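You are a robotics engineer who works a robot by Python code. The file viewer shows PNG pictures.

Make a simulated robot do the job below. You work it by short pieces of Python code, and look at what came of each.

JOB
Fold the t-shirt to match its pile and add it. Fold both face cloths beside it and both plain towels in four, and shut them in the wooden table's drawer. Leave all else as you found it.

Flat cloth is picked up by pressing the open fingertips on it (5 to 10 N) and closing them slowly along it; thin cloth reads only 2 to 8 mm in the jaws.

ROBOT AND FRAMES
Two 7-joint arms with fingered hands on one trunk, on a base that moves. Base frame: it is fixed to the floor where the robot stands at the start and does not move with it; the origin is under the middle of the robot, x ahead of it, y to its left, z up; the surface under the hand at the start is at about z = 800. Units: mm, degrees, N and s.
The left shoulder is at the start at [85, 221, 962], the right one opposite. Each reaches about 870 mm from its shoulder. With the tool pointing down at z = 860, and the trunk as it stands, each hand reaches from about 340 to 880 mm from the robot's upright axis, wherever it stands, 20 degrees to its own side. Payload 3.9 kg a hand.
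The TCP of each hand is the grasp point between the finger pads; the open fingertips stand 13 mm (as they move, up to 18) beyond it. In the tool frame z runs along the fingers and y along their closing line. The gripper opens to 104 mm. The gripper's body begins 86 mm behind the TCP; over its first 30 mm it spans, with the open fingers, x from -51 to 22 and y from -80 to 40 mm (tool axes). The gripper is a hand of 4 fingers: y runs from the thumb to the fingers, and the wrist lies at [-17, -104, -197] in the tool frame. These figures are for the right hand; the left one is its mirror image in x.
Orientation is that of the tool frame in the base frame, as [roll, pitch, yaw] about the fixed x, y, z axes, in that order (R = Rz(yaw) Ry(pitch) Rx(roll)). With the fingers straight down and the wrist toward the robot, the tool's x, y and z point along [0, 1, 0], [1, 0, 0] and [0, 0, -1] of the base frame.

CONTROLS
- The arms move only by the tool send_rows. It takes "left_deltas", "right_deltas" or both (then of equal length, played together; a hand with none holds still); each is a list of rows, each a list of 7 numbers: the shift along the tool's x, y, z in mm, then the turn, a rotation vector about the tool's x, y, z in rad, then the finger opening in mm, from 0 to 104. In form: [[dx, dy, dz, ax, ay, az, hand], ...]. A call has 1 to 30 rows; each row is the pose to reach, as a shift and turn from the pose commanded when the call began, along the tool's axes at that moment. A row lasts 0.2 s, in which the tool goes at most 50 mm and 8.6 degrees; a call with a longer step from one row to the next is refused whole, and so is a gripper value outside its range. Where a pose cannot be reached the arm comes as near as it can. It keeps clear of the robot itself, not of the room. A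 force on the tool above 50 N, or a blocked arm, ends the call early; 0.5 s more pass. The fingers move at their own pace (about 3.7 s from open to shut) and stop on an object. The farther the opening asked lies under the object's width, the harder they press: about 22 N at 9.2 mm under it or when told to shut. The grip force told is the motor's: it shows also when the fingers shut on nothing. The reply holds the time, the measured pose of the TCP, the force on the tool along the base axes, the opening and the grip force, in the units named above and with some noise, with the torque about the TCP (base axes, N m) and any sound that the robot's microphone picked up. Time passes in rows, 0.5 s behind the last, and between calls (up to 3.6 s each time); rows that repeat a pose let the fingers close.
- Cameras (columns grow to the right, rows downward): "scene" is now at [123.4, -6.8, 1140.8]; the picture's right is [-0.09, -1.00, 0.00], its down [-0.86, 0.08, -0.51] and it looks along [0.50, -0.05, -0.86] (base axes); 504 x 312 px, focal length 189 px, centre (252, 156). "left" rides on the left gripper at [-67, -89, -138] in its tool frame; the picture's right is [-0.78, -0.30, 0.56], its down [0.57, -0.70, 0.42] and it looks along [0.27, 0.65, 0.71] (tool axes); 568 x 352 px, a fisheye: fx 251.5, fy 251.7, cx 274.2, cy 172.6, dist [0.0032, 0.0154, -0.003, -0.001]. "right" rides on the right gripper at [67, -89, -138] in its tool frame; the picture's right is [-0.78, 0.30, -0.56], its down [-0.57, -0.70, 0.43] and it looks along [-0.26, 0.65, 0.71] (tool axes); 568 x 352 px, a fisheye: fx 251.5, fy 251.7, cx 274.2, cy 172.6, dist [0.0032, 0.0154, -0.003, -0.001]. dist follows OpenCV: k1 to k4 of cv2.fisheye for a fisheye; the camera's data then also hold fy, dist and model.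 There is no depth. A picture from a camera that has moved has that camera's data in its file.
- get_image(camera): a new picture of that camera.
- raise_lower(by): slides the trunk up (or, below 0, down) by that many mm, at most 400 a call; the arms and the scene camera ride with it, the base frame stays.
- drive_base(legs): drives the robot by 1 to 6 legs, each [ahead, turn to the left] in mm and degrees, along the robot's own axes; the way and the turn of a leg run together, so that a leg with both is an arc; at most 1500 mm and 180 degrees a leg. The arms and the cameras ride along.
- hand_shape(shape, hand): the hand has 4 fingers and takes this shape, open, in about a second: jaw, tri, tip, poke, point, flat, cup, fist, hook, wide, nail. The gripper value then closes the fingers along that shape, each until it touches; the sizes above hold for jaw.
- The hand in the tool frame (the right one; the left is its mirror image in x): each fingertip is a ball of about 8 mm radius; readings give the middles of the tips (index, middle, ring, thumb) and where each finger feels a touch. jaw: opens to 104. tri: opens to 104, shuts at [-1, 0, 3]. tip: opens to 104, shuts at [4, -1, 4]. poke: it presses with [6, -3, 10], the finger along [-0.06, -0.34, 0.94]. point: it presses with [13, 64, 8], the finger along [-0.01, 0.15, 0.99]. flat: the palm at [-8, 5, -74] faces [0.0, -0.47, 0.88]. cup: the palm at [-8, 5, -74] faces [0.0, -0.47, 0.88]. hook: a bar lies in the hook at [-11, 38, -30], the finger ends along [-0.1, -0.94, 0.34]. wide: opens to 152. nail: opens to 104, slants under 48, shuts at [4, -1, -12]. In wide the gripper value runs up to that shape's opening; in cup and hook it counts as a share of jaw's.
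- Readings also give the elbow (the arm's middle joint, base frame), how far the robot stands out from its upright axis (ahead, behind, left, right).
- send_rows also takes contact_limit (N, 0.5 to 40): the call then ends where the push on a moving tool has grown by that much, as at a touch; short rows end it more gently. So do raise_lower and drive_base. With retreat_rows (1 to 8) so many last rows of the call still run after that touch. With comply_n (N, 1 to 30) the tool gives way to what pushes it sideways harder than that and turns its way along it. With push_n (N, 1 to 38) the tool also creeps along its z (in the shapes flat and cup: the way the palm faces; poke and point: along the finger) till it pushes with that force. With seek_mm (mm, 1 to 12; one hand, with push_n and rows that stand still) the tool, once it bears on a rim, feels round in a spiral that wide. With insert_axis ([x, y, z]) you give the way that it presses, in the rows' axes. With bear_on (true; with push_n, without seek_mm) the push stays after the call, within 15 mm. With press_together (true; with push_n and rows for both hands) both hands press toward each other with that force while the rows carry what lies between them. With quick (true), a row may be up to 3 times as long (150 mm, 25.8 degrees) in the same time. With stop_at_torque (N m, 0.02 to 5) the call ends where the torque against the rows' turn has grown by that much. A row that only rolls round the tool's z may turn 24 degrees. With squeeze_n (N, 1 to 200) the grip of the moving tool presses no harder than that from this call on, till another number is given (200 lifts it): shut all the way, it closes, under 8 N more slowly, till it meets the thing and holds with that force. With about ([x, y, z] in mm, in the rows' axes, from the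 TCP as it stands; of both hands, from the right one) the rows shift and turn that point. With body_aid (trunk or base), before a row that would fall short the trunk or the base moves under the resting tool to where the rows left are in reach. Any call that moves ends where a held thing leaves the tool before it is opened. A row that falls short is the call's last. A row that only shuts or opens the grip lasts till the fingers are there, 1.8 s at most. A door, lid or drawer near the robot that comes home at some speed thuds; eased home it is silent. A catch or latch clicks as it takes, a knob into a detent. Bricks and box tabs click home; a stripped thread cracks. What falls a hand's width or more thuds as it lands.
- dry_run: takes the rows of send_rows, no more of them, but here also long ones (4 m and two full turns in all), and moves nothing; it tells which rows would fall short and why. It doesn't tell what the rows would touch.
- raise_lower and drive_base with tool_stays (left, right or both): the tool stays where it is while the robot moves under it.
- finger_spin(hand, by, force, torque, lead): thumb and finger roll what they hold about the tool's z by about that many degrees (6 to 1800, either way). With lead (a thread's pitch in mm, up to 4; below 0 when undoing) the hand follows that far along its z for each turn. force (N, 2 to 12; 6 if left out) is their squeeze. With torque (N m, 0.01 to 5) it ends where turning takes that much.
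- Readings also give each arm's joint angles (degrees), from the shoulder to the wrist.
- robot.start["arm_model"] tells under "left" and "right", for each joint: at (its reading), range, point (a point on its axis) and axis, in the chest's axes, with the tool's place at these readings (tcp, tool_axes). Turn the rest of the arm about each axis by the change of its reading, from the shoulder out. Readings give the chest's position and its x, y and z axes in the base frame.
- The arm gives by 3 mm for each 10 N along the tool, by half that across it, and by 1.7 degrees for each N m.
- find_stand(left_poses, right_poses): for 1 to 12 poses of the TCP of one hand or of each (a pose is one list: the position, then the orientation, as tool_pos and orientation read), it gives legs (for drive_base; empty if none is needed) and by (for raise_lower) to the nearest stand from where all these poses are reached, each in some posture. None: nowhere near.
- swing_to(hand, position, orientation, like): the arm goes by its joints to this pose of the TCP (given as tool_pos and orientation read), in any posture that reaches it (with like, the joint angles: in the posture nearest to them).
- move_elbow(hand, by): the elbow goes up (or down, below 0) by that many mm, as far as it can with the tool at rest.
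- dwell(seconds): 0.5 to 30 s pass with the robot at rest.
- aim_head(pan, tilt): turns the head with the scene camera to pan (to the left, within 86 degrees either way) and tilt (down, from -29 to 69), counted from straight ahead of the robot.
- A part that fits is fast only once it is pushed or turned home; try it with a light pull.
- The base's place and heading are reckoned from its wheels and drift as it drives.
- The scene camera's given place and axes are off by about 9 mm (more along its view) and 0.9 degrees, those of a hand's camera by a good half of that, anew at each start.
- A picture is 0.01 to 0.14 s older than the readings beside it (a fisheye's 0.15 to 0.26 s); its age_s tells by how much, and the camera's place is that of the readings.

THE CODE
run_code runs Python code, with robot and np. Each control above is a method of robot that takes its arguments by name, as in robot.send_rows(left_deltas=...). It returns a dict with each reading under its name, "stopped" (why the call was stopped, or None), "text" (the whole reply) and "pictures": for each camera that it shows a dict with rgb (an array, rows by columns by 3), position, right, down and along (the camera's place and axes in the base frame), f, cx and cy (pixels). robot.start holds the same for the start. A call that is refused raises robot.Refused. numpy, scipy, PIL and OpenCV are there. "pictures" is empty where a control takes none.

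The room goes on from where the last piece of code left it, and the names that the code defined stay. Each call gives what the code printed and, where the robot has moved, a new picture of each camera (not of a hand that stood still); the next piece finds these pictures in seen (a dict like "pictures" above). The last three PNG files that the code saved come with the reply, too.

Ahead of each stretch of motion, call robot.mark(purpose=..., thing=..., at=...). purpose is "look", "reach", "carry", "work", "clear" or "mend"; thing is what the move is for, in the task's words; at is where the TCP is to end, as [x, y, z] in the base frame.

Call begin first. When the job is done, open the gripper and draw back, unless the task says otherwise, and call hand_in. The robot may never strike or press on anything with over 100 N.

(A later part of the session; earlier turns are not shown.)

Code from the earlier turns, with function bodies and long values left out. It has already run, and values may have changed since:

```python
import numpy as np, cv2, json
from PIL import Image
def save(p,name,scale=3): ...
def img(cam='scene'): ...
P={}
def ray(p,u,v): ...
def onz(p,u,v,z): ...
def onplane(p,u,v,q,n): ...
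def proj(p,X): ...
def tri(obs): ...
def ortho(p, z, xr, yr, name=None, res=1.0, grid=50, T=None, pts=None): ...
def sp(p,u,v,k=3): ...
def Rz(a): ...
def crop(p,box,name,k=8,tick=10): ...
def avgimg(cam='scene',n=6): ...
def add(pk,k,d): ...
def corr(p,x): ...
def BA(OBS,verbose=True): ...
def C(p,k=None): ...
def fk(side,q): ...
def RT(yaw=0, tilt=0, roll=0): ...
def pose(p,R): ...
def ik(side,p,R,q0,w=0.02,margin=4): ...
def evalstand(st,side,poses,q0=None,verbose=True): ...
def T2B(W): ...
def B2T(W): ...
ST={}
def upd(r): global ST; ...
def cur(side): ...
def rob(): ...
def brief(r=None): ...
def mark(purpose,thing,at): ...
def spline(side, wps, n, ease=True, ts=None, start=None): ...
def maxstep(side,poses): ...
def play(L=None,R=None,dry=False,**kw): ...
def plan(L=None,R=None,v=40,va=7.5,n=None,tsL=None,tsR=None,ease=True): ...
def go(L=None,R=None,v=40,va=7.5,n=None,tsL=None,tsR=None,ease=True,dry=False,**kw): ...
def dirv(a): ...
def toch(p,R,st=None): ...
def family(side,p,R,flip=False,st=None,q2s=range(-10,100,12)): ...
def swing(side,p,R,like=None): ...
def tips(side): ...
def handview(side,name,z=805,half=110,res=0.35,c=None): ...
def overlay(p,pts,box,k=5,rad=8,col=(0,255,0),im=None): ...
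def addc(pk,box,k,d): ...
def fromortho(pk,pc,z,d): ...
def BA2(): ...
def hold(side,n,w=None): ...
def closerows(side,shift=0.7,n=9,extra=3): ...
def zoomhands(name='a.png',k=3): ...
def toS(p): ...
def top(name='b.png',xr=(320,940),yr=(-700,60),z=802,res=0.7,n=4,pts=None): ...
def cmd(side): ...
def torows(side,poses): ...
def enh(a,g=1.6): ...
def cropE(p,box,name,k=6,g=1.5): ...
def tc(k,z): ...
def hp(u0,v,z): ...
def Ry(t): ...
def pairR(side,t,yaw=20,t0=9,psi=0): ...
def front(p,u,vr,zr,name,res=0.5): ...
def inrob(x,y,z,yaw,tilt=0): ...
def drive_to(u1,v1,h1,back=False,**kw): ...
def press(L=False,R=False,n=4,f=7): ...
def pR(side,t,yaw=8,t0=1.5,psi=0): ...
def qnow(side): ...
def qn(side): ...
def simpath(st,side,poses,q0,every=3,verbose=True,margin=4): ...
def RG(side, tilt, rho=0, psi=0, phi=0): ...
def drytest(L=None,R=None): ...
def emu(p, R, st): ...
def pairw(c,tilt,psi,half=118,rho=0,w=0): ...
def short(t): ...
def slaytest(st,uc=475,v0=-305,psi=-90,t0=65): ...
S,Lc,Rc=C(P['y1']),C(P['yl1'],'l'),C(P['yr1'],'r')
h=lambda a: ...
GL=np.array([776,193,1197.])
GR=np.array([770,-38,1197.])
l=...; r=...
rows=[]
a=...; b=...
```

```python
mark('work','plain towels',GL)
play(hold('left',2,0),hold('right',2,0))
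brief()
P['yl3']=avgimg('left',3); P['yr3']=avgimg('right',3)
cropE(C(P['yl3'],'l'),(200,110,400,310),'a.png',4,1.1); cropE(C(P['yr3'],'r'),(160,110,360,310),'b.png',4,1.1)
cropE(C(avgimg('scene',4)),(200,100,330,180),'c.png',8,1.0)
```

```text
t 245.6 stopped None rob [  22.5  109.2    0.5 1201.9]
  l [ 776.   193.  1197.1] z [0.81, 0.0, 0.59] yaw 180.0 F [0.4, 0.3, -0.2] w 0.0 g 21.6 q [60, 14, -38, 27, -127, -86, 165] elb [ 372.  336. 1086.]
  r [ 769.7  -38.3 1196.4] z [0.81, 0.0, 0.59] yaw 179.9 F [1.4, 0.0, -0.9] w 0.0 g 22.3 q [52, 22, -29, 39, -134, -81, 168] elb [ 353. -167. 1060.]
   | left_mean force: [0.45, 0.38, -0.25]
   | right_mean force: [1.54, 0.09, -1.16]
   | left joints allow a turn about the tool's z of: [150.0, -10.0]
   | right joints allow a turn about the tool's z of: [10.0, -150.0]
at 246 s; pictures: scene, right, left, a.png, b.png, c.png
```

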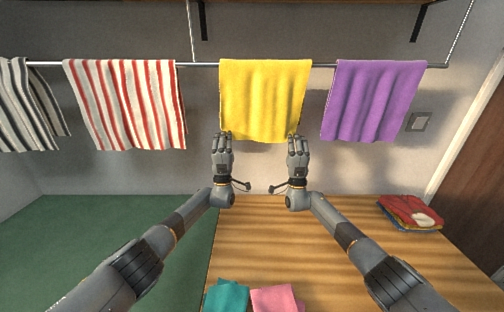

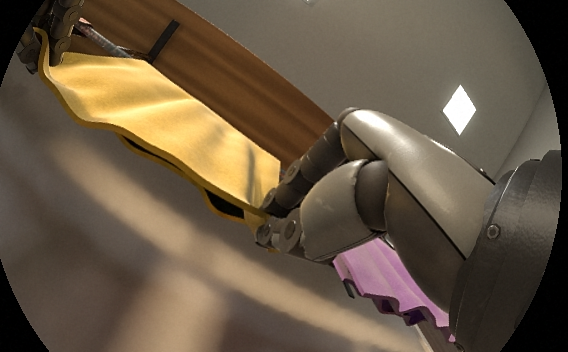

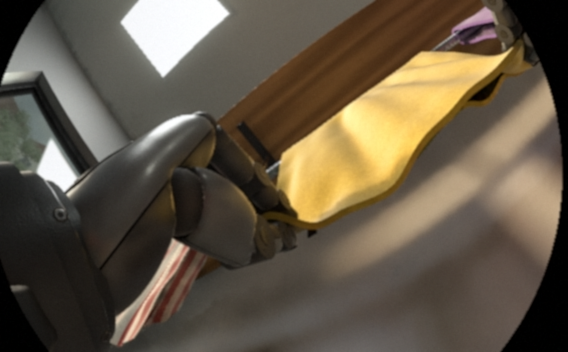

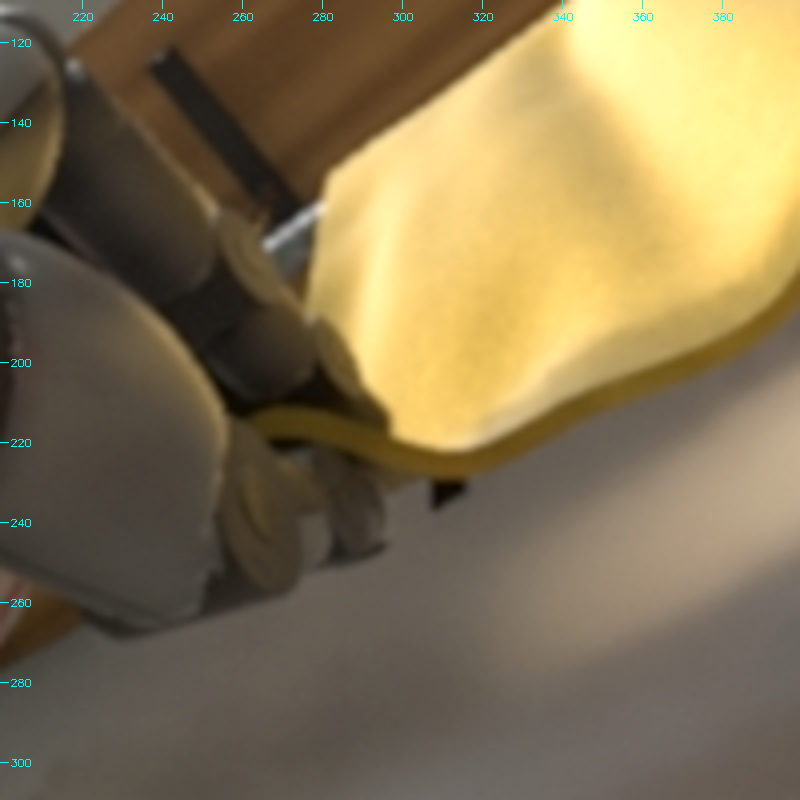

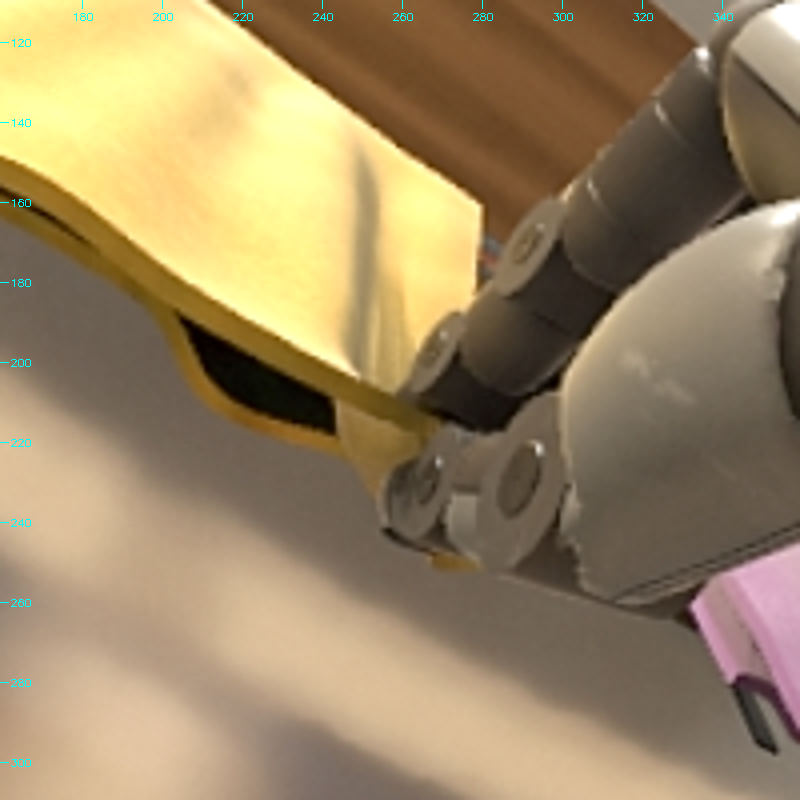

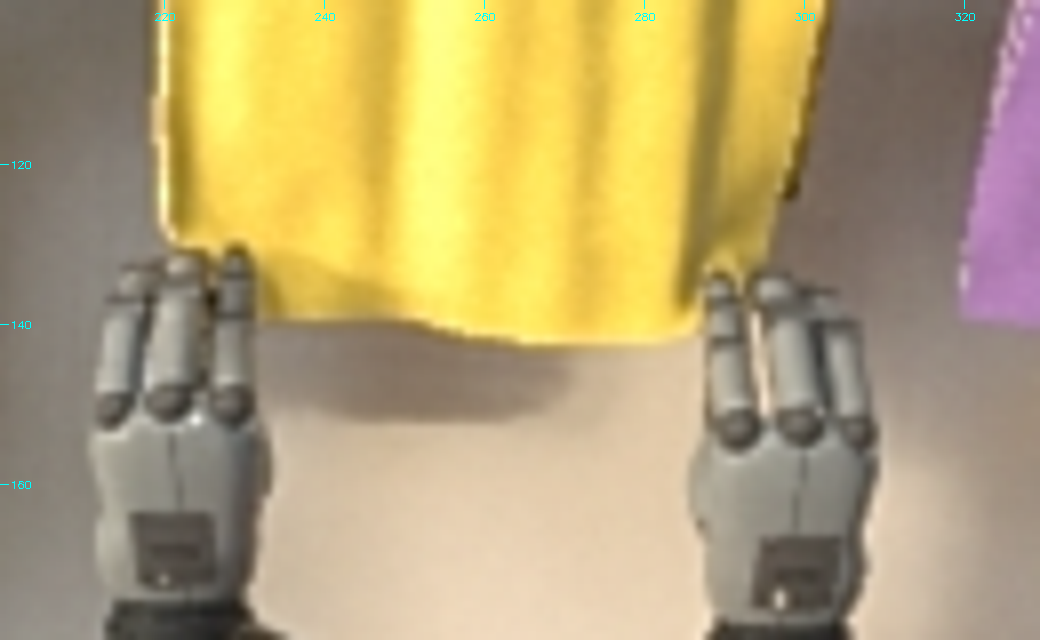

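```python
cropE(C(P['yl3'],'l'),(460,0,560,100),'a.png',8,1.5); cropE(C(P['yr3'],'r'),(10,0,110,100),'b.png',8,1.5)
print(ST['text'])
```

```text
clock: 245.6
left_tool_pos: [659.3, 452.5, 1197.1]
left_orientation: [53.9, 0.1, 110.6]
left_contact_force: [0.4, 0.3, -0.2]
left_mean force: [0.45, 0.38, -0.25]
left_wrist_torque: [0.08, -0.06, 0.02]
left_width: 0.0
left_finger_force: 21.6
left_shape: jaw
left_fingertips: [[-6.6, 2.0, 4.8], [11.2, 1.3, 4.0], [28.9, -0.2, -0.2], [0.8, -11.5, 2.9]]
left_joint angles: [60.4, 14.4, -38.2, 26.6, -127.2, -86.3, 164.6]
left_elbow: [231.0, 445.3, 1086.0]
right_tool_pos: [734.4, 233.7, 1196.4]
right_orientation: [54.1, 0.1, 110.5]
right_contact_force: [1.4, 0.0, -0.9]
right_mean force: [1.54, 0.09, -1.16]
right_wrist_torque: [0.05, -0.22, 0.06]
right_width: 0.0
right_finger_force: 22.3
right_shape: jaw
right_fingertips: [[6.4, 2.0, 4.1], [-11.3, 1.5, 5.4], [-28.8, 0.5, 1.0], [-0.4, -10.0, 4.0]]
right_joint angles: [51.5, 22.2, -29.0, 39.3, -134.3, -80.8, 167.5]
right_elbow: [389.2, -33.0, 1060.1]
left joints allow a turn about the tool's z of: [150.0, -10.0]
right joints allow a turn about the tool's z of: [10.0, -150.0]
trunk travel left (down, up): [-655.0, 285.0]
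robot x, y, heading: [-17.2, 110.2, 21.0]
stands out: [770.0, 240.0, 300.0, 350.0]
chest position: [-16.5, 110.8, 1201.9]
chest axes: [[0.9354, 0.3536, -0.0002], [-0.3536, 0.9354, 0.0], [0.0002, 0.0, 1.0]]
head pan, tilt: [-0.1, 28.0]
at 246 s; pictures: a.png, b.png
```

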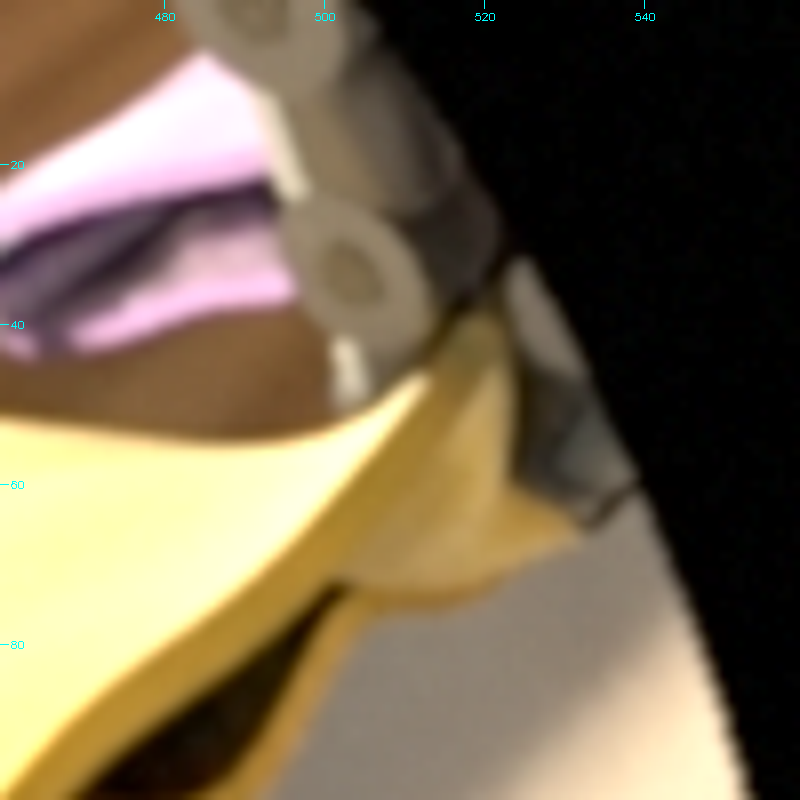

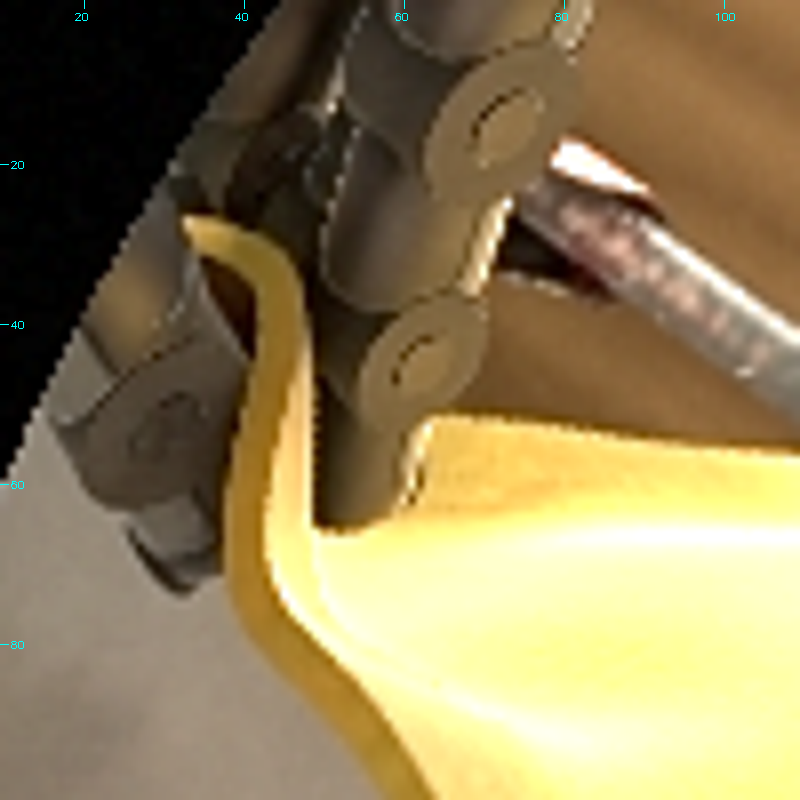

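```python
mark('carry','plain towels',(555,193,970))
W={sd:[((680,vv,1130),RG(sd,110),0),((555,vv,970),RG(sd,70),0)] for sd,vv in (('left',194),('right',-39))}
l,r=plan(W['left'],W['right'],v=28,va=6)
print(len(l),short(drytest(l,r)))
play(l,r)
brief()
```

```text
15 every row is in reach
t 249.3 stopped None rob [  22.5  109.2    0.5 1202.2]
  l [554.7 193.4 970.1] z [0.94, -0.0, -0.34] yaw -0.1 F [0.5, 0.2, 0.0] w 0.0 g 21.9 q [-2, 31, -43, 108, -96, -50, 112] elb [106. 466. 944.]
  r [556.  -38.3 969.9] z [0.94, 0.0, -0.34] yaw -0.1 F [1.5, -0.4, -0.9] w 0.0 g 22.0 q [-11, 34, -30, 111, -103, -40, 124] elb [  64. -263.  955.]
   | left joints allow a turn about the tool's z of: [290.0, -80.0]
   | right joints allow a turn about the tool's z of: [70.0, -330.0]
at 249 s; pictures: scene, right, left
```

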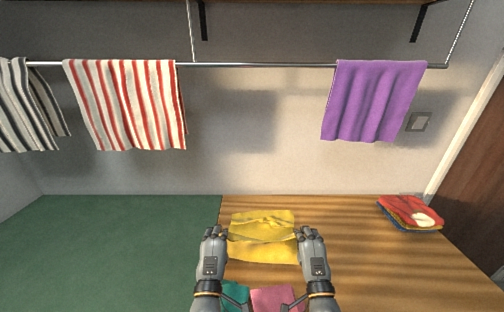

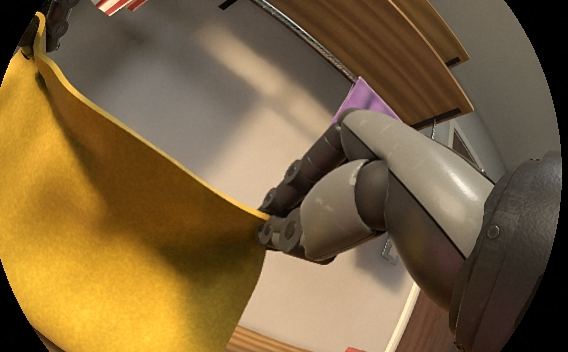

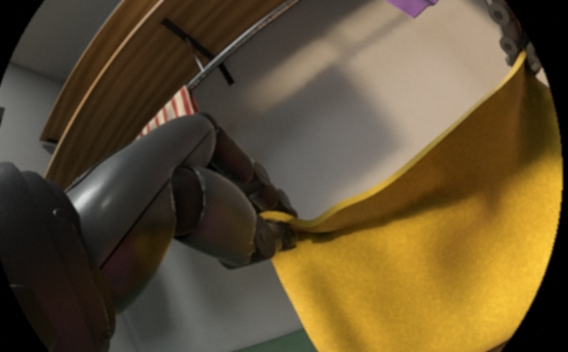

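```python
def slayW(uc,v0,psi=-90,t0=66,half=118,ztop=1318):
    d=dirv(psi); c0=np.array([uc,v0,0.])
    return [pairw(c0-8*d+[0,0,ztop],t0,psi,half),pairw(c0+275*d+[0,0,1025],50,psi,half),pairw(c0+127*d+[0,0,985],42,psi,half),pairw(c0+20*d+[0,0,822],33,psi,half)]
for st in [(22.5,109.2,-58,1202),(22.5,109.2,-62,1202),(22.5,109.2,-66,1202)]:
  for uc,v0 in ((478,-305),(478,-325),(490,-315)):
    W=slayW(uc,v0)
    ps={sd:spline(sd,[(*emu(w[sd][0],w[sd][1],st),0) for w in W],30,ease=False,ts=[.3,.6,.8,1]) for sd in('left','right')}
    print(st,uc,v0,short(drytest(ps['left'],ps['right'])))
```

```text
(22.5, 109.2, -58, 1202) 478 -305 every row is in reach
(22.5, 109.2, -58, 1202) 478 -325 left hand would fall short: row 17, 18, 19 (row 17: the arm is stretched; short by 6.0 mm and 0.0 degrees; another posture of the arm reaches the last
(22.5, 109.2, -58, 1202) 490 -315 left hand would fall short: row 17, 18, 19 (row 17: the arm is stretched; short by 6.0 mm and 0.0 degrees; another posture of the arm reaches the last
(22.5, 109.2, -62, 1202) 478 -305 every row is in reach
(22.5, 109.2, -62, 1202) 478 -325 every row is in reach
(22.5, 109.2, -62, 1202) 490 -315 every row is in reach
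(22.5, 109.2, -66, 1202) 478 -305 every row is in reach
(22.5, 109.2, -66, 1202) 478 -325 every row is in reach
(22.5, 109.2, -66, 1202) 490 -315 every row is in reach
at 250 s; pictures: scene
```

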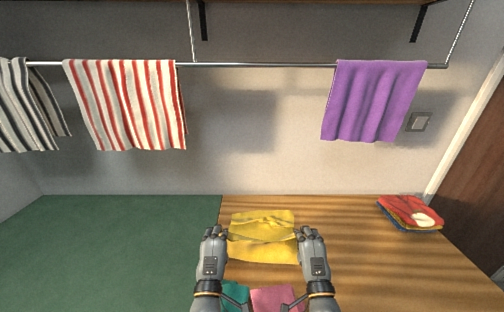

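```python
stY=(22.5,109.2,-63,1202)
W0=slayW(480,-320,half=118)[0]
tg={sd:emu(W0[sd][0],W0[sd][1],stY) for sd in W0}; print({k:v[0].round() for k,v in tg.items()})
mark('carry','plain towels',tg['left'][0])
mid=pairw([600,100,1170],68,-6,117)
l,r=plan([mid['left'],(*tg['left'],0)],[mid['right'],(*tg['right'],0)],v=36,va=6)
print(len(l),short(drytest(l,r)))
play(l,r); brief()
```

```text
{'left': array([ 656.,  436., 1318.]), 'right': array([ 551.,  225., 1318.])}
18 every row is in reach
t 254.5 stopped None rob [  22.5  109.2    0.5 1203.1]
  l [ 654.6  436.6 1319.2] z [0.82, -0.4, -0.41] yaw -27.0 F [0.2, 0.1, -0.6] w 0.0 g 21.9 q [10, 84, 1, 109, 21, 5, 68] elb [ 142.  619. 1182.]
  r [ 552.2  225.2 1318.4] z [0.82, -0.41, -0.41] yaw -25.8 F [1.1, -0.2, -1.5] w 0.0 g 22.0 q [78, -5, -55, 84, -46, -114, 61] elb [ 370.    6. 1144.]
   | left joints allow a turn about the tool's z of: [330.0, -50.0]
   | right joints allow a turn about the tool's z of: [10.0, -190.0]
at 255 s; pictures: scene, right, left
```

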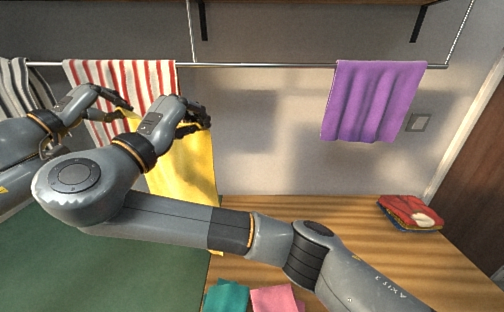

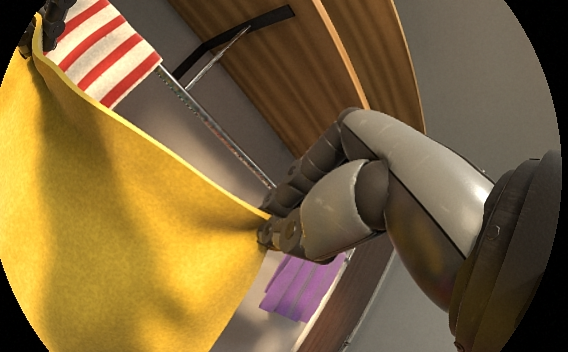

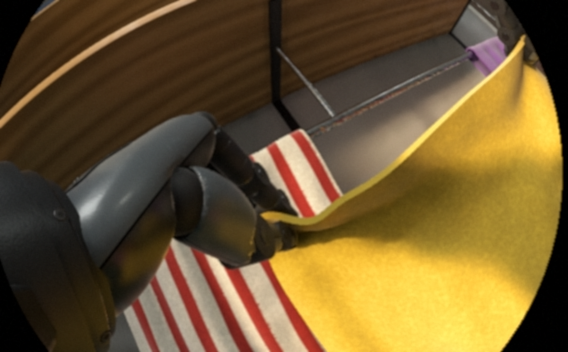

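```python
mark('carry','plain towels',W0['left'][0])
upd(robot.drive_base(legs=[[0,-63.5]]))
upd(robot.aim_head(pan=5,tilt=45))
brief()
P['y2']=avgimg('scene',4); P['yl4']=img('left'); P['yr4']=img('right')
im=Image.fromarray(np.clip(P['y2']['rgb'],0,255).astype(np.uint8)); im.resize((im.width*2,im.height*2),Image.LANCZOS).save('a.png')
```

```text
t 259.4 stopped None rob [  24.4  109.9  -64.2 1203.1]
  l [ 590.3 -318.5 1318.7] z [-0.01, -0.91, -0.41] yaw -91.7 F [0.3, 0.0, -0.5] w 0.0 g 21.8 q [9, 85, 1, 109, 21, 6, 68] elb [ 533.  222. 1183.]
  r [ 356.  -317.4 1318.4] z [-0.02, -0.91, -0.41] yaw -90.1 F [0.4, -0.9, -1.7] w 0.0 g 22.2 q [78, -5, -55, 84, -46, -114, 60] elb [  80. -249. 1144.]
at 260 s; pictures: scene, right, left, a.png
```

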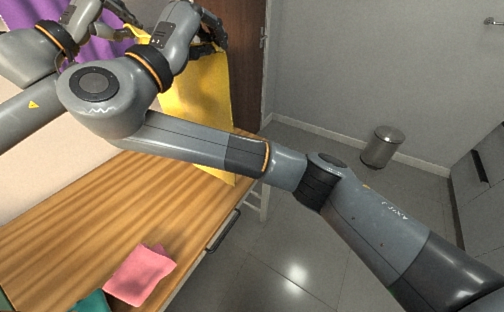

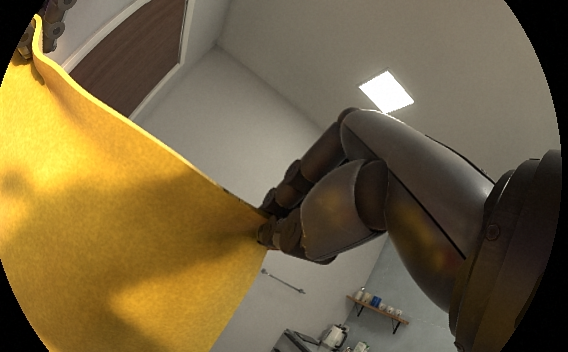

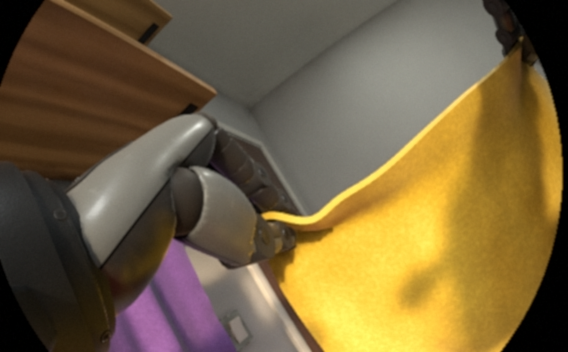

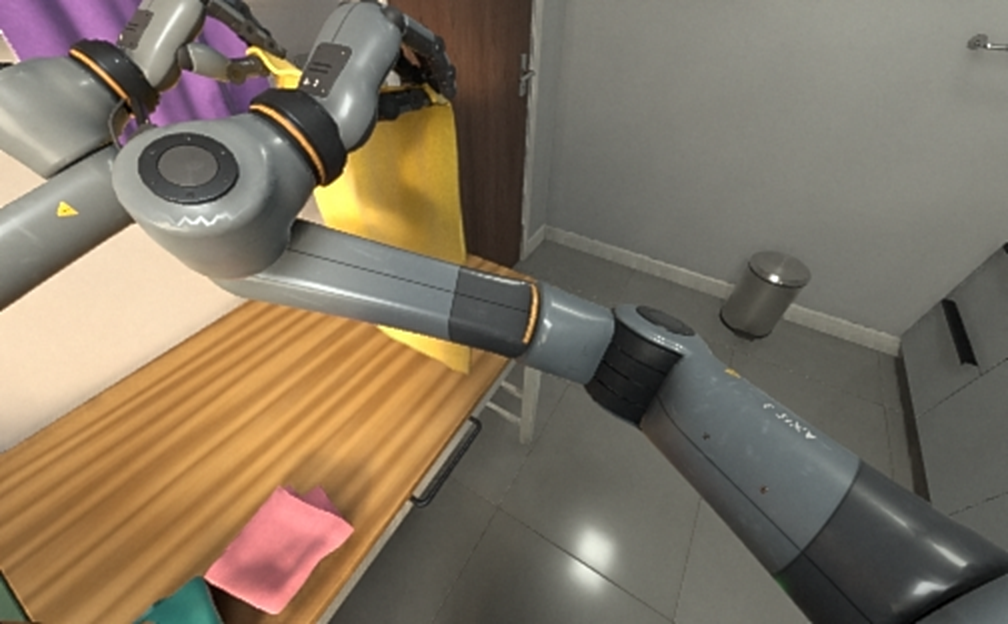

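```python
p=C(avgimg('scene',5))
ortho(p,800,(280,760),(-700,150),'a.png',T=T2B,res=0.9)
for vv in (-320,-335,-350):
    for px in ((470,374),(378,326)):
        X=B2T(onplane(p,px[0]/2-.25,px[1]/2-.25,T2B([0,vv,0]),T2B([0,1,0])-T2B([0,0,0]))); print(vv,X.round())
```

```text
-320 [ 337. -320.  860.]
-320 [ 556. -320.  866.]
-335 [ 349. -335.  834.]
-335 [ 579. -335.  839.]
-350 [ 360. -350.  807.]
-350 [ 601. -350.  813.]
at 262 s; pictures: a.png
```

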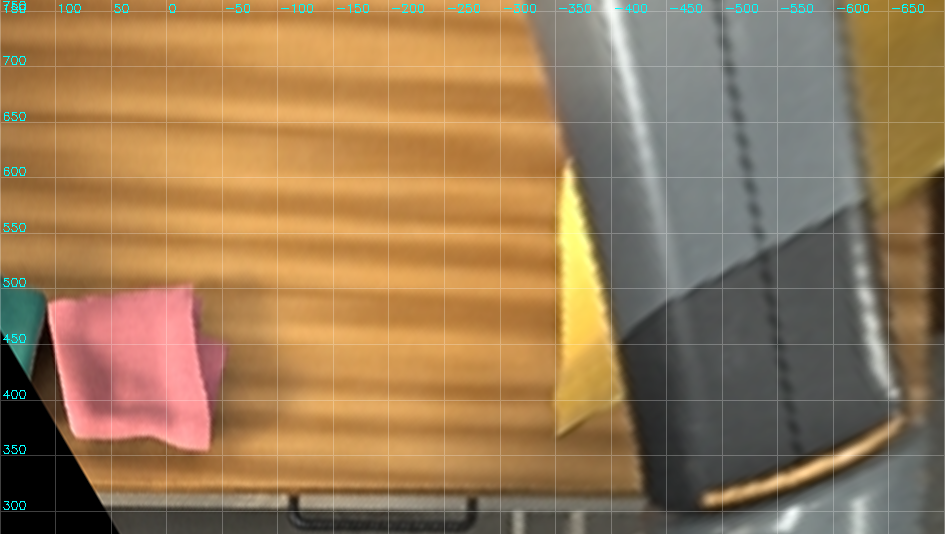

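```python
uc=482; hf=119
Wa=pairw([uc-3,-332,1285],64,-90,hf); Wb=pairw([uc,-586,1042],50,-90,hf)
l,r=plan([Wa['left'],Wb['left']],[Wa['right'],Wb['right']],v=26,va=5)
print(len(l),short(drytest(l,r)))
# whole path check
Wc=pairw([uc,-470,990],42,-90,hf); Wd=pairw([uc,-362,823],33,-90,hf)
ps={sd:spline(sd,[w[sd] for w in (Wa,Wb,Wc,Wd)],30,ease=False) for sd in('left','right')}
print(short(drytest(ps['left'],ps['right'])))
```

```text
20 every row is in reach
every row is in reach
at 262 s; pictures: scene
```

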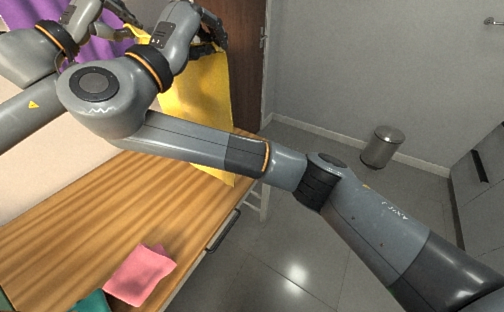

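```python
mark('work','plain towels',Wb['left'][0])
play(l,r); brief()
p=C(avgimg('scene',5)); P['y3']=p
ortho(p,803,(280,760),(-720,-200),'a.png',T=T2B,res=0.6)
```

```text
t 267.1 stopped None rob [  24.4  109.9  -64.2 1203.2]
  l [ 599.7 -587.  1042.4] z [0.0, -0.77, -0.64] yaw -90.3 F [0.2, 0.1, -0.5] w 0.0 g 22.3 q [62, 38, -62, 40, 22, 18, 53] elb [ 470.  -54. 1124.]
  r [ 362.2 -587.2 1041.3] z [-0.0, -0.76, -0.64] yaw -90.0 F [0.2, -0.9, -1.2] w 0.0 g 22.1 q [63, 6, -60, 52, -31, -78, 96] elb [  14. -274. 1080.]
   | left joints allow a turn about the tool's z of: [10.0, -40.0]
   | right joints allow a turn about the tool's z of: [30.0, -150.0]
at 267 s; pictures: scene, right, left, a.png
```

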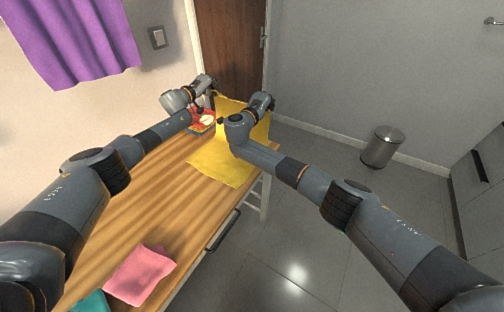

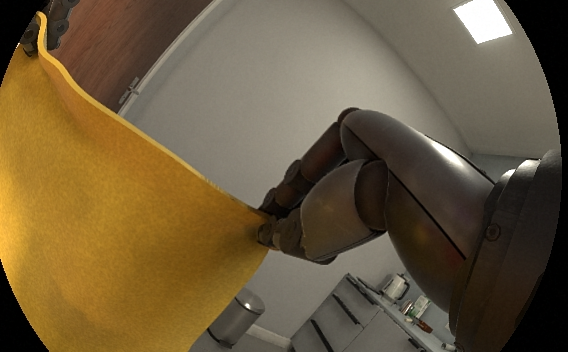

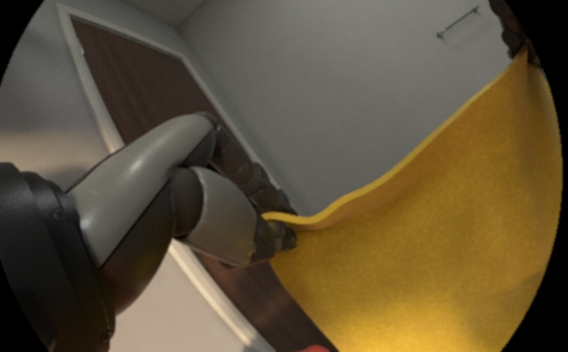

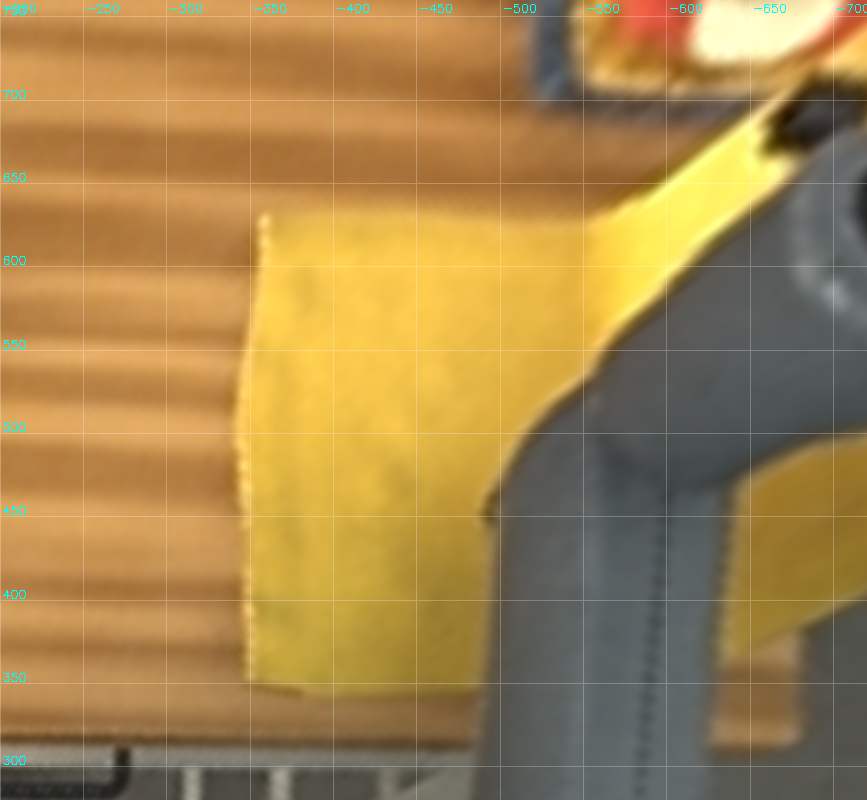

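```python
def pw(uL,uR,v,z,t,psi=-90,dvL=0,w=0): return {'left':([uL,v+dvL,z],RG('left',t,0,psi),w),'right':([uR,v,z],RG('right',t,0,psi),w)}
Ws=[pw(603,362,-535,1027,46),pw(606,362,-471,990,42),pw(607,362,-407,912,37,dvL=-3),pw(607,362,-382,868,35,dvL=-4)]
l,r=plan([w['left'] for w in Ws],[w['right'] for w in Ws],v=26,va=5)
print(len(l),short(drytest(l,r)))
mark('work','plain towels',(607,-364,822))
play(l,r); brief()
p=C(avgimg('scene',5)); P['y4']=p
ortho(p,803,(280,760),(-720,-200),'a.png',T=T2B,res=0.6)
```

```text
14 every row is in reach
t 270.5 stopped None rob [  24.4  109.9  -64.2 1202.6]
  l [ 605.8 -385.4  867.5] z [-0.01, -0.57, -0.82] yaw -89.7 F [-0.3, 0.0, 0.0] w 0.0 g 21.8 q [26, 60, -48, 78, 14, 9, 51] elb [ 515.  129. 1071.]
  r [ 361.9 -382.4  868.7] z [0.01, -0.58, -0.82] yaw -89.8 F [0.2, -1.0, -0.9] w 0.0 g 21.9 q [47, -1, -76, 66, -25, -97, 106] elb [   1. -214. 1004.]
   | left joints allow a turn about the tool's z of: [90.0, -40.0]
   | right joints allow a turn about the tool's z of: [20.0, -210.0]
at 270 s; pictures: scene, right, left, a.png
```

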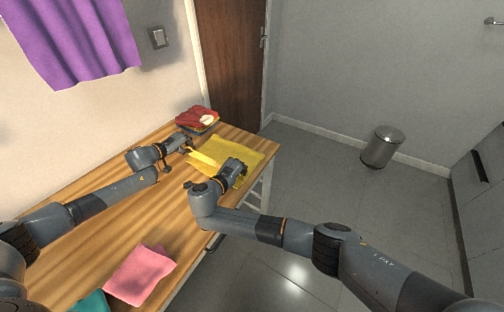

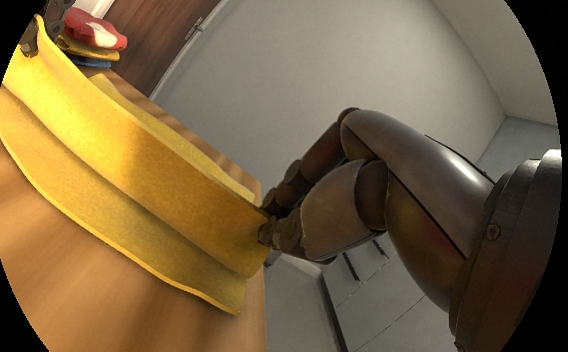

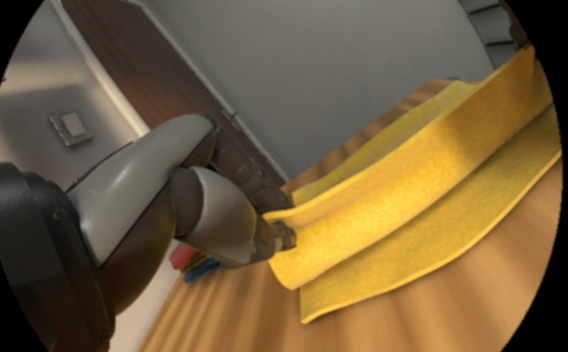

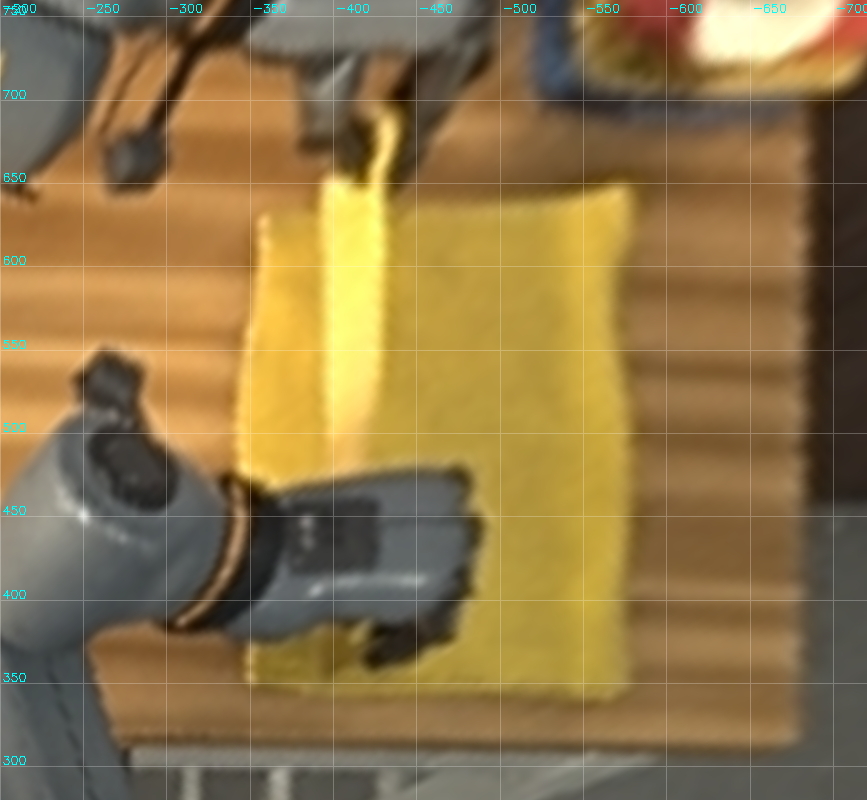

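```python
Lc=C(avgimg('left',3),'l'); Rc=C(avgimg('right',3),'r')
a=ortho(Lc,803,(320,660),(-480,-300),None,T=T2B,res=0.5,grid=20); b=ortho(Rc,803,(320,660),(-480,-300),None,T=T2B,res=0.5,grid=20)
Image.fromarray(np.hstack([a,b])).save('a.png')
cropE(Lc,(220,170,380,340),'b.png',5,1.2); cropE(Rc,(170,160,330,330),'c.png',5,1.2)
def onu(p,x,y,u): return B2T(onplane(p,x,y,T2B([u,0,0]),T2B([1,0,0])-T2B([0,0,0])))
print('L edge',[onu(Lc,x,y,628).round().tolist() for x,y in ((270,265),(280,283),(292,289),(301,289),(304,322))])
print('R edge',[onu(Rc,x,y,344).round().tolist() for x,y in ((268,252),(262,268),(250,279),(245,281),(240,315))])
```

```text
L edge [[628.0, -375.0, 845.0], [628.0, -367.0, 832.0], [628.0, -372.0, 818.0], [628.0, -381.0, 806.0], [628.0, -349.0, 803.0]]
R edge [[344.0, -391.0, 841.0], [344.0, -379.0, 833.0], [344.0, -380.0, 818.0], [344.0, -384.0, 811.0], [344.0, -352.0, 806.0]]
at 270 s; pictures: a.png, b.png, c.png
```

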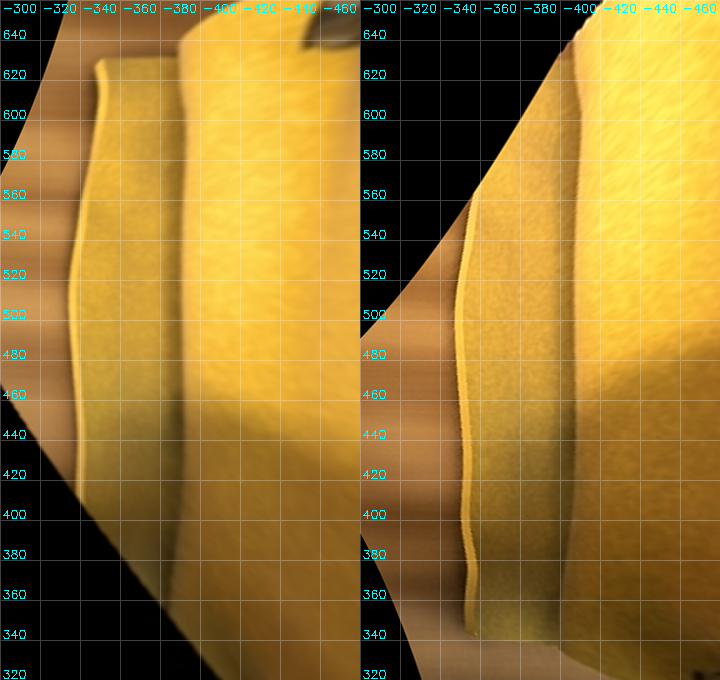

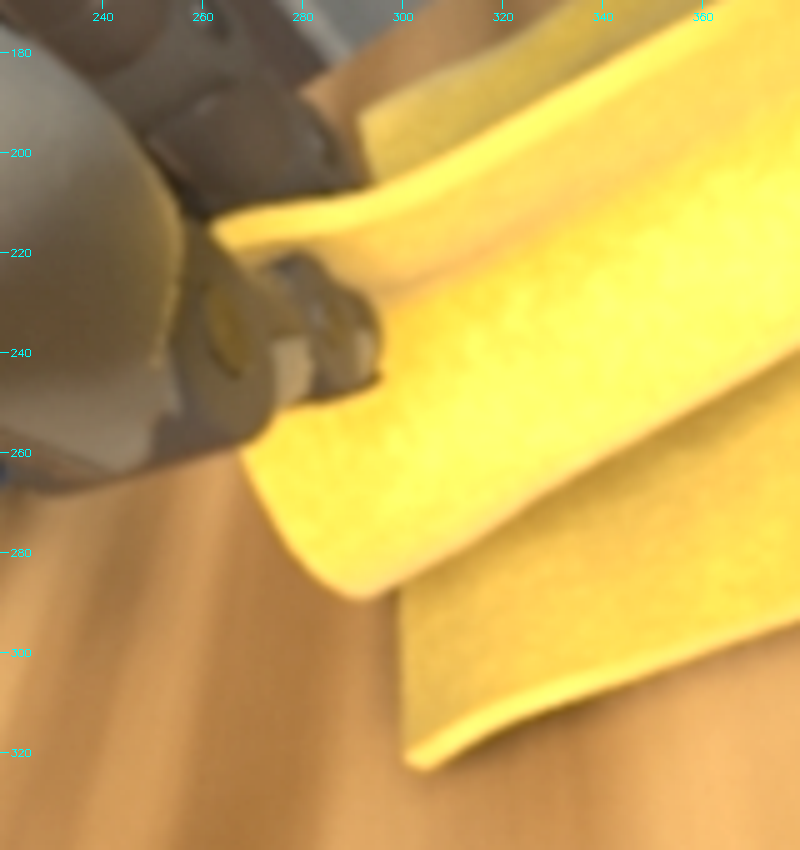

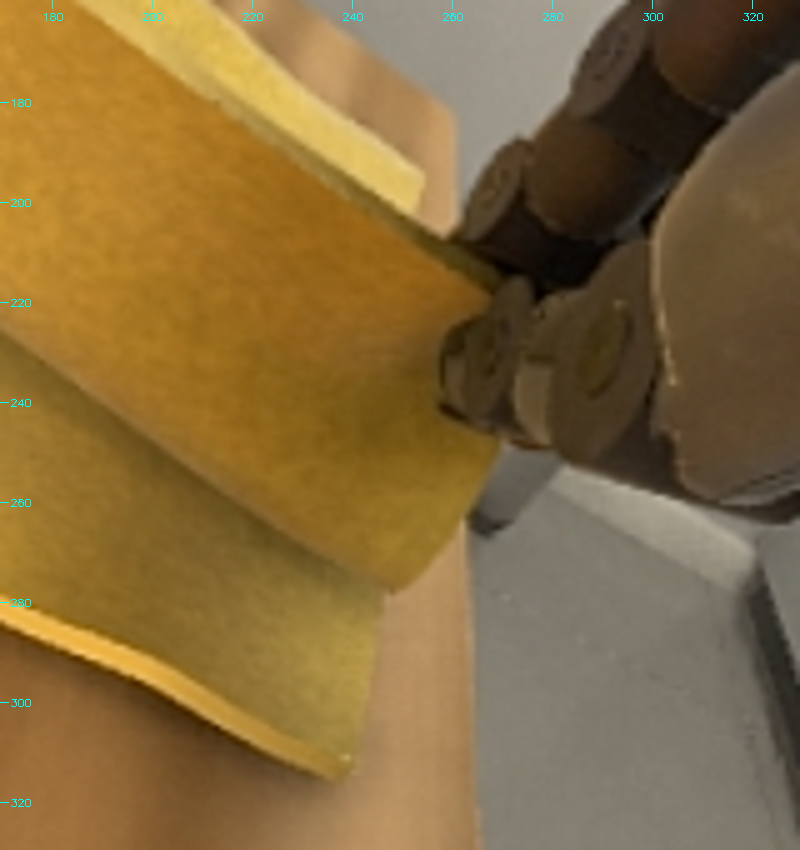

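```python
Ws=[pw(606,363,-430,955,40),pw(603,363,-545,1072,49),pw(601,363,-600,1034,50)]
l,r=plan([w['left'] for w in Ws],[w['right'] for w in Ws],v=32,va=5)
print(len(l),short(drytest(l,r)))
```

```text
16 every row is in reach
at 270 s; pictures: scene
```

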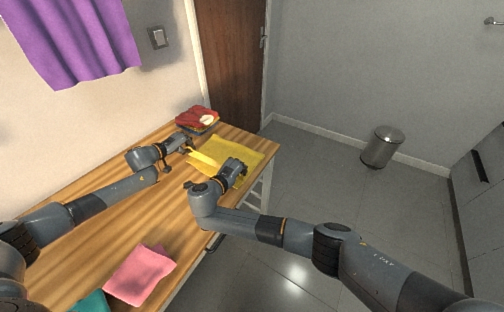

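```python
mark('mend','plain towels',(605,-400,868))
play(l,r)
p=C(avgimg('scene',3)); a=ortho(p,803,(300,700),(-700,-300),None,T=T2B,res=0.8)
Ws=[pw(602,363,-520,988,45),pw(604,363,-400,870,35,dvL=-3)]
l,r=plan([w['left'] for w in Ws],[w['right'] for w in Ws],v=26,va=5)
print(len(l),short(drytest(l,r)))
play(l,r); brief()
p=C(avgimg('scene',5)); P['y4']=p
b=ortho(p,803,(300,700),(-700,-300),None,T=T2B,res=0.8)
Image.fromarray(np.hstack([a,b])).save('a.png')
Lc=C(avgimg('left',3),'l'); Rc=C(avgimg('right',3),'r')
cropE(Lc,(220,170,380,340),'b.png',4,1.2); cropE(Rc,(170,160,330,330),'c.png',4,1.2)
```

```text
13 every row is in reach
t 277.7 stopped None rob [  24.4  109.9  -64.2 1203.7]
  l [ 604.1 -402.3  870.8] z [0.0, -0.58, -0.82] yaw -90.0 F [0.0, 0.1, -0.1] w 0.0 g 22.0 q [29, 58, -50, 76, 16, 8, 50] elb [ 516.  114. 1072.]
  r [ 364.5 -399.5  869.9] z [0.0, -0.58, -0.82] yaw -90.2 F [0.2, -1.2, -1.0] w 0.0 g 22.2 q [47, -2, -74, 63, -26, -95, 105] elb [   4. -214. 1008.]
   | left joints allow a turn about the tool's z of: [70.0, -40.0]
   | right joints allow a turn about the tool's z of: [20.0, -200.0]
at 278 s; pictures: scene, right, left, a.png, b.png, c.png
```

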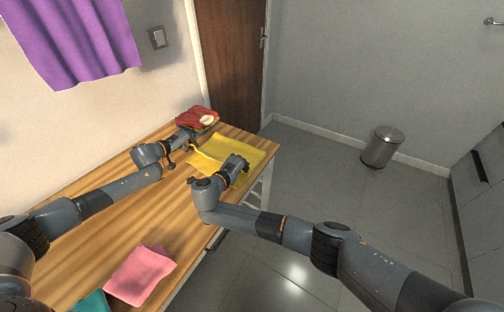

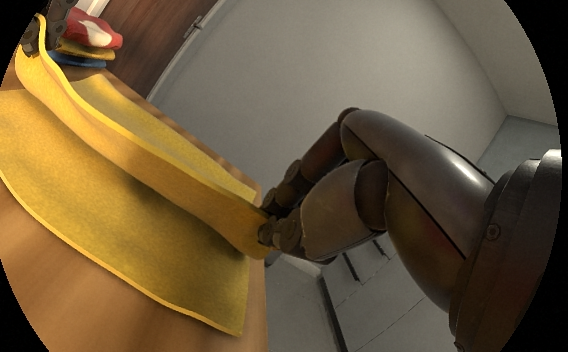

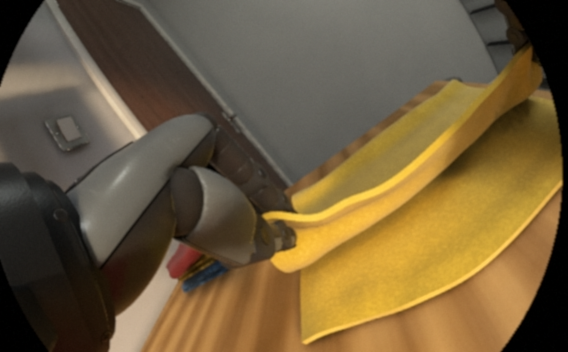

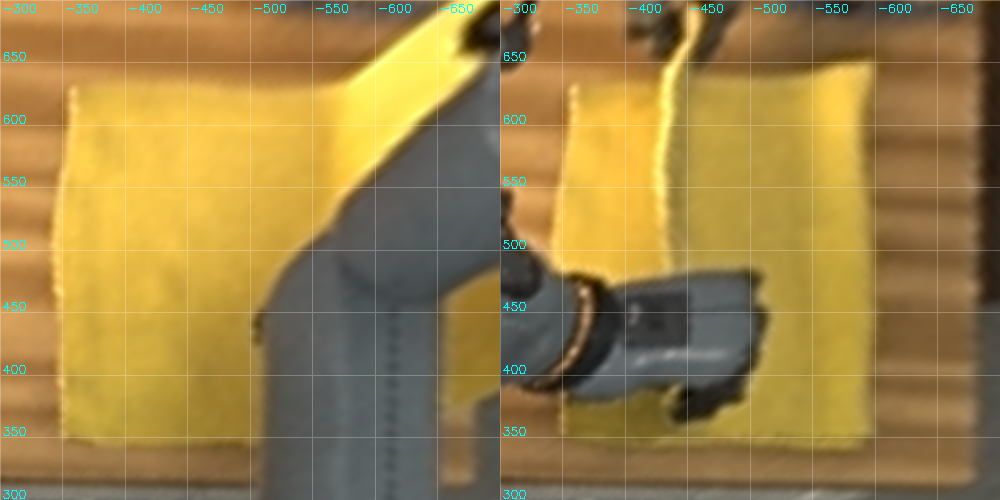

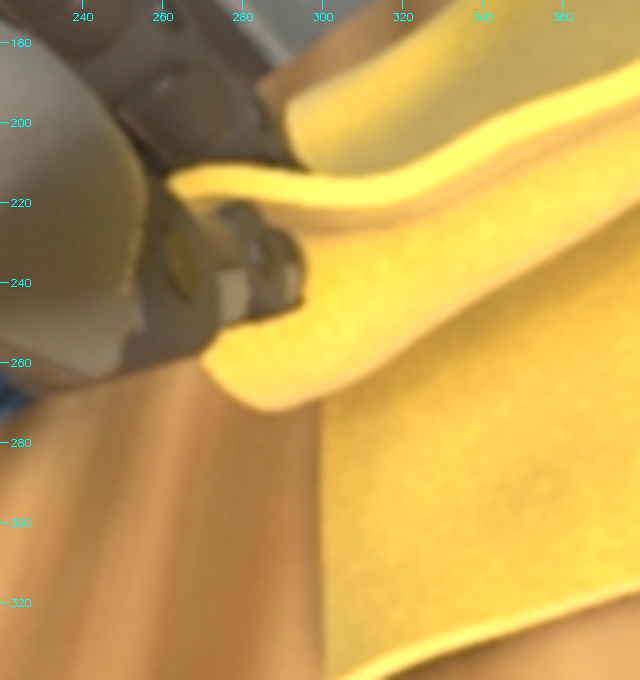

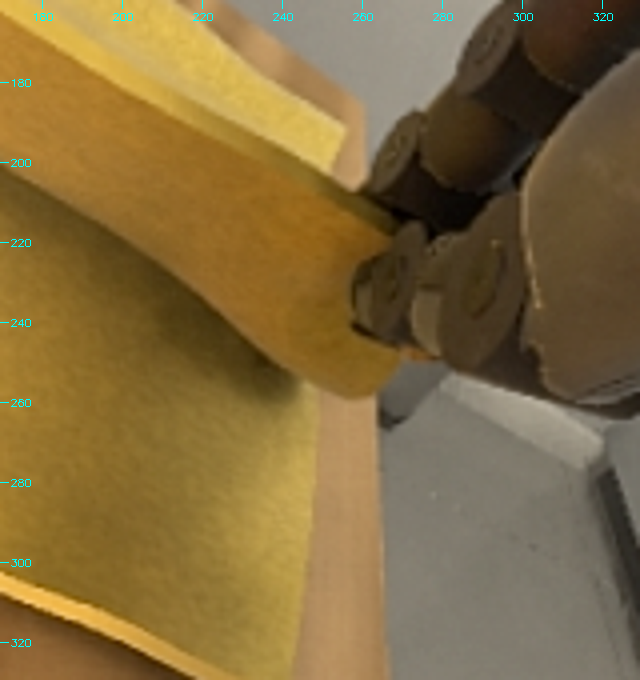

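```python
mark('work','plain towels',(606,-369,823))
L=[([606,-369,823],RG('left',33,0,-90),0)]; R=[([364,-361,825],RG('right',33,0,-90),0)]
l,r=plan(L,R,v=16,va=5)
L2=[([606,-362,829],RG('left',33,0,-90),17),([606,-345,838],RG('left',33,0,-90),22)]; R2=[([364,-354,831],RG('right',33,0,-90),17),([364,-337,840],RG('right',33,0,-90),22)]
l+=spline('left',L2,7,False,[.6,1],start=l[-1]); r+=spline('right',R2,7,False,[.6,1],start=r[-1])
print(len(l),short(drytest(l,r)))
play(l,r); brief()
Lc=C(avgimg('left',3),'l'); Rc=C(avgimg('right',3),'r')
a=ortho(Lc,806,(320,660),(-480,-300),None,T=T2B,res=0.5,grid=20); b=ortho(Rc,806,(320,660),(-480,-300),None,T=T2B,res=0.5,grid=20)
Image.fromarray(np.hstack([a,b])).save('a.png')
```

```text
12 every row is in reach
t 281.3 stopped None rob [  24.4  109.9  -64.2 1203.2]
  l [ 606.6 -344.5  837.7] z [-0.0, -0.54, -0.84] yaw -89.8 F [0.2, 0.2, -0.4] w 20.0 g 0.0 q [19, 62, -45, 81, 15, 10, 48] elb [ 512.  159. 1066.]
  r [ 363.1 -337.7  840.3] z [0.0, -0.55, -0.84] yaw -90.0 F [0.0, -1.0, -0.9] w 22.2 g 0.0 q [57, -1, -94, 69, -3, -104, 120] elb [  23. -233. 1038.]
   | left joints allow a turn about the tool's z of: [290.0, -40.0]
   | right joints allow a turn about the tool's z of: [20.0, -130.0]
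at 281 s; pictures: scene, right, left, a.png
```

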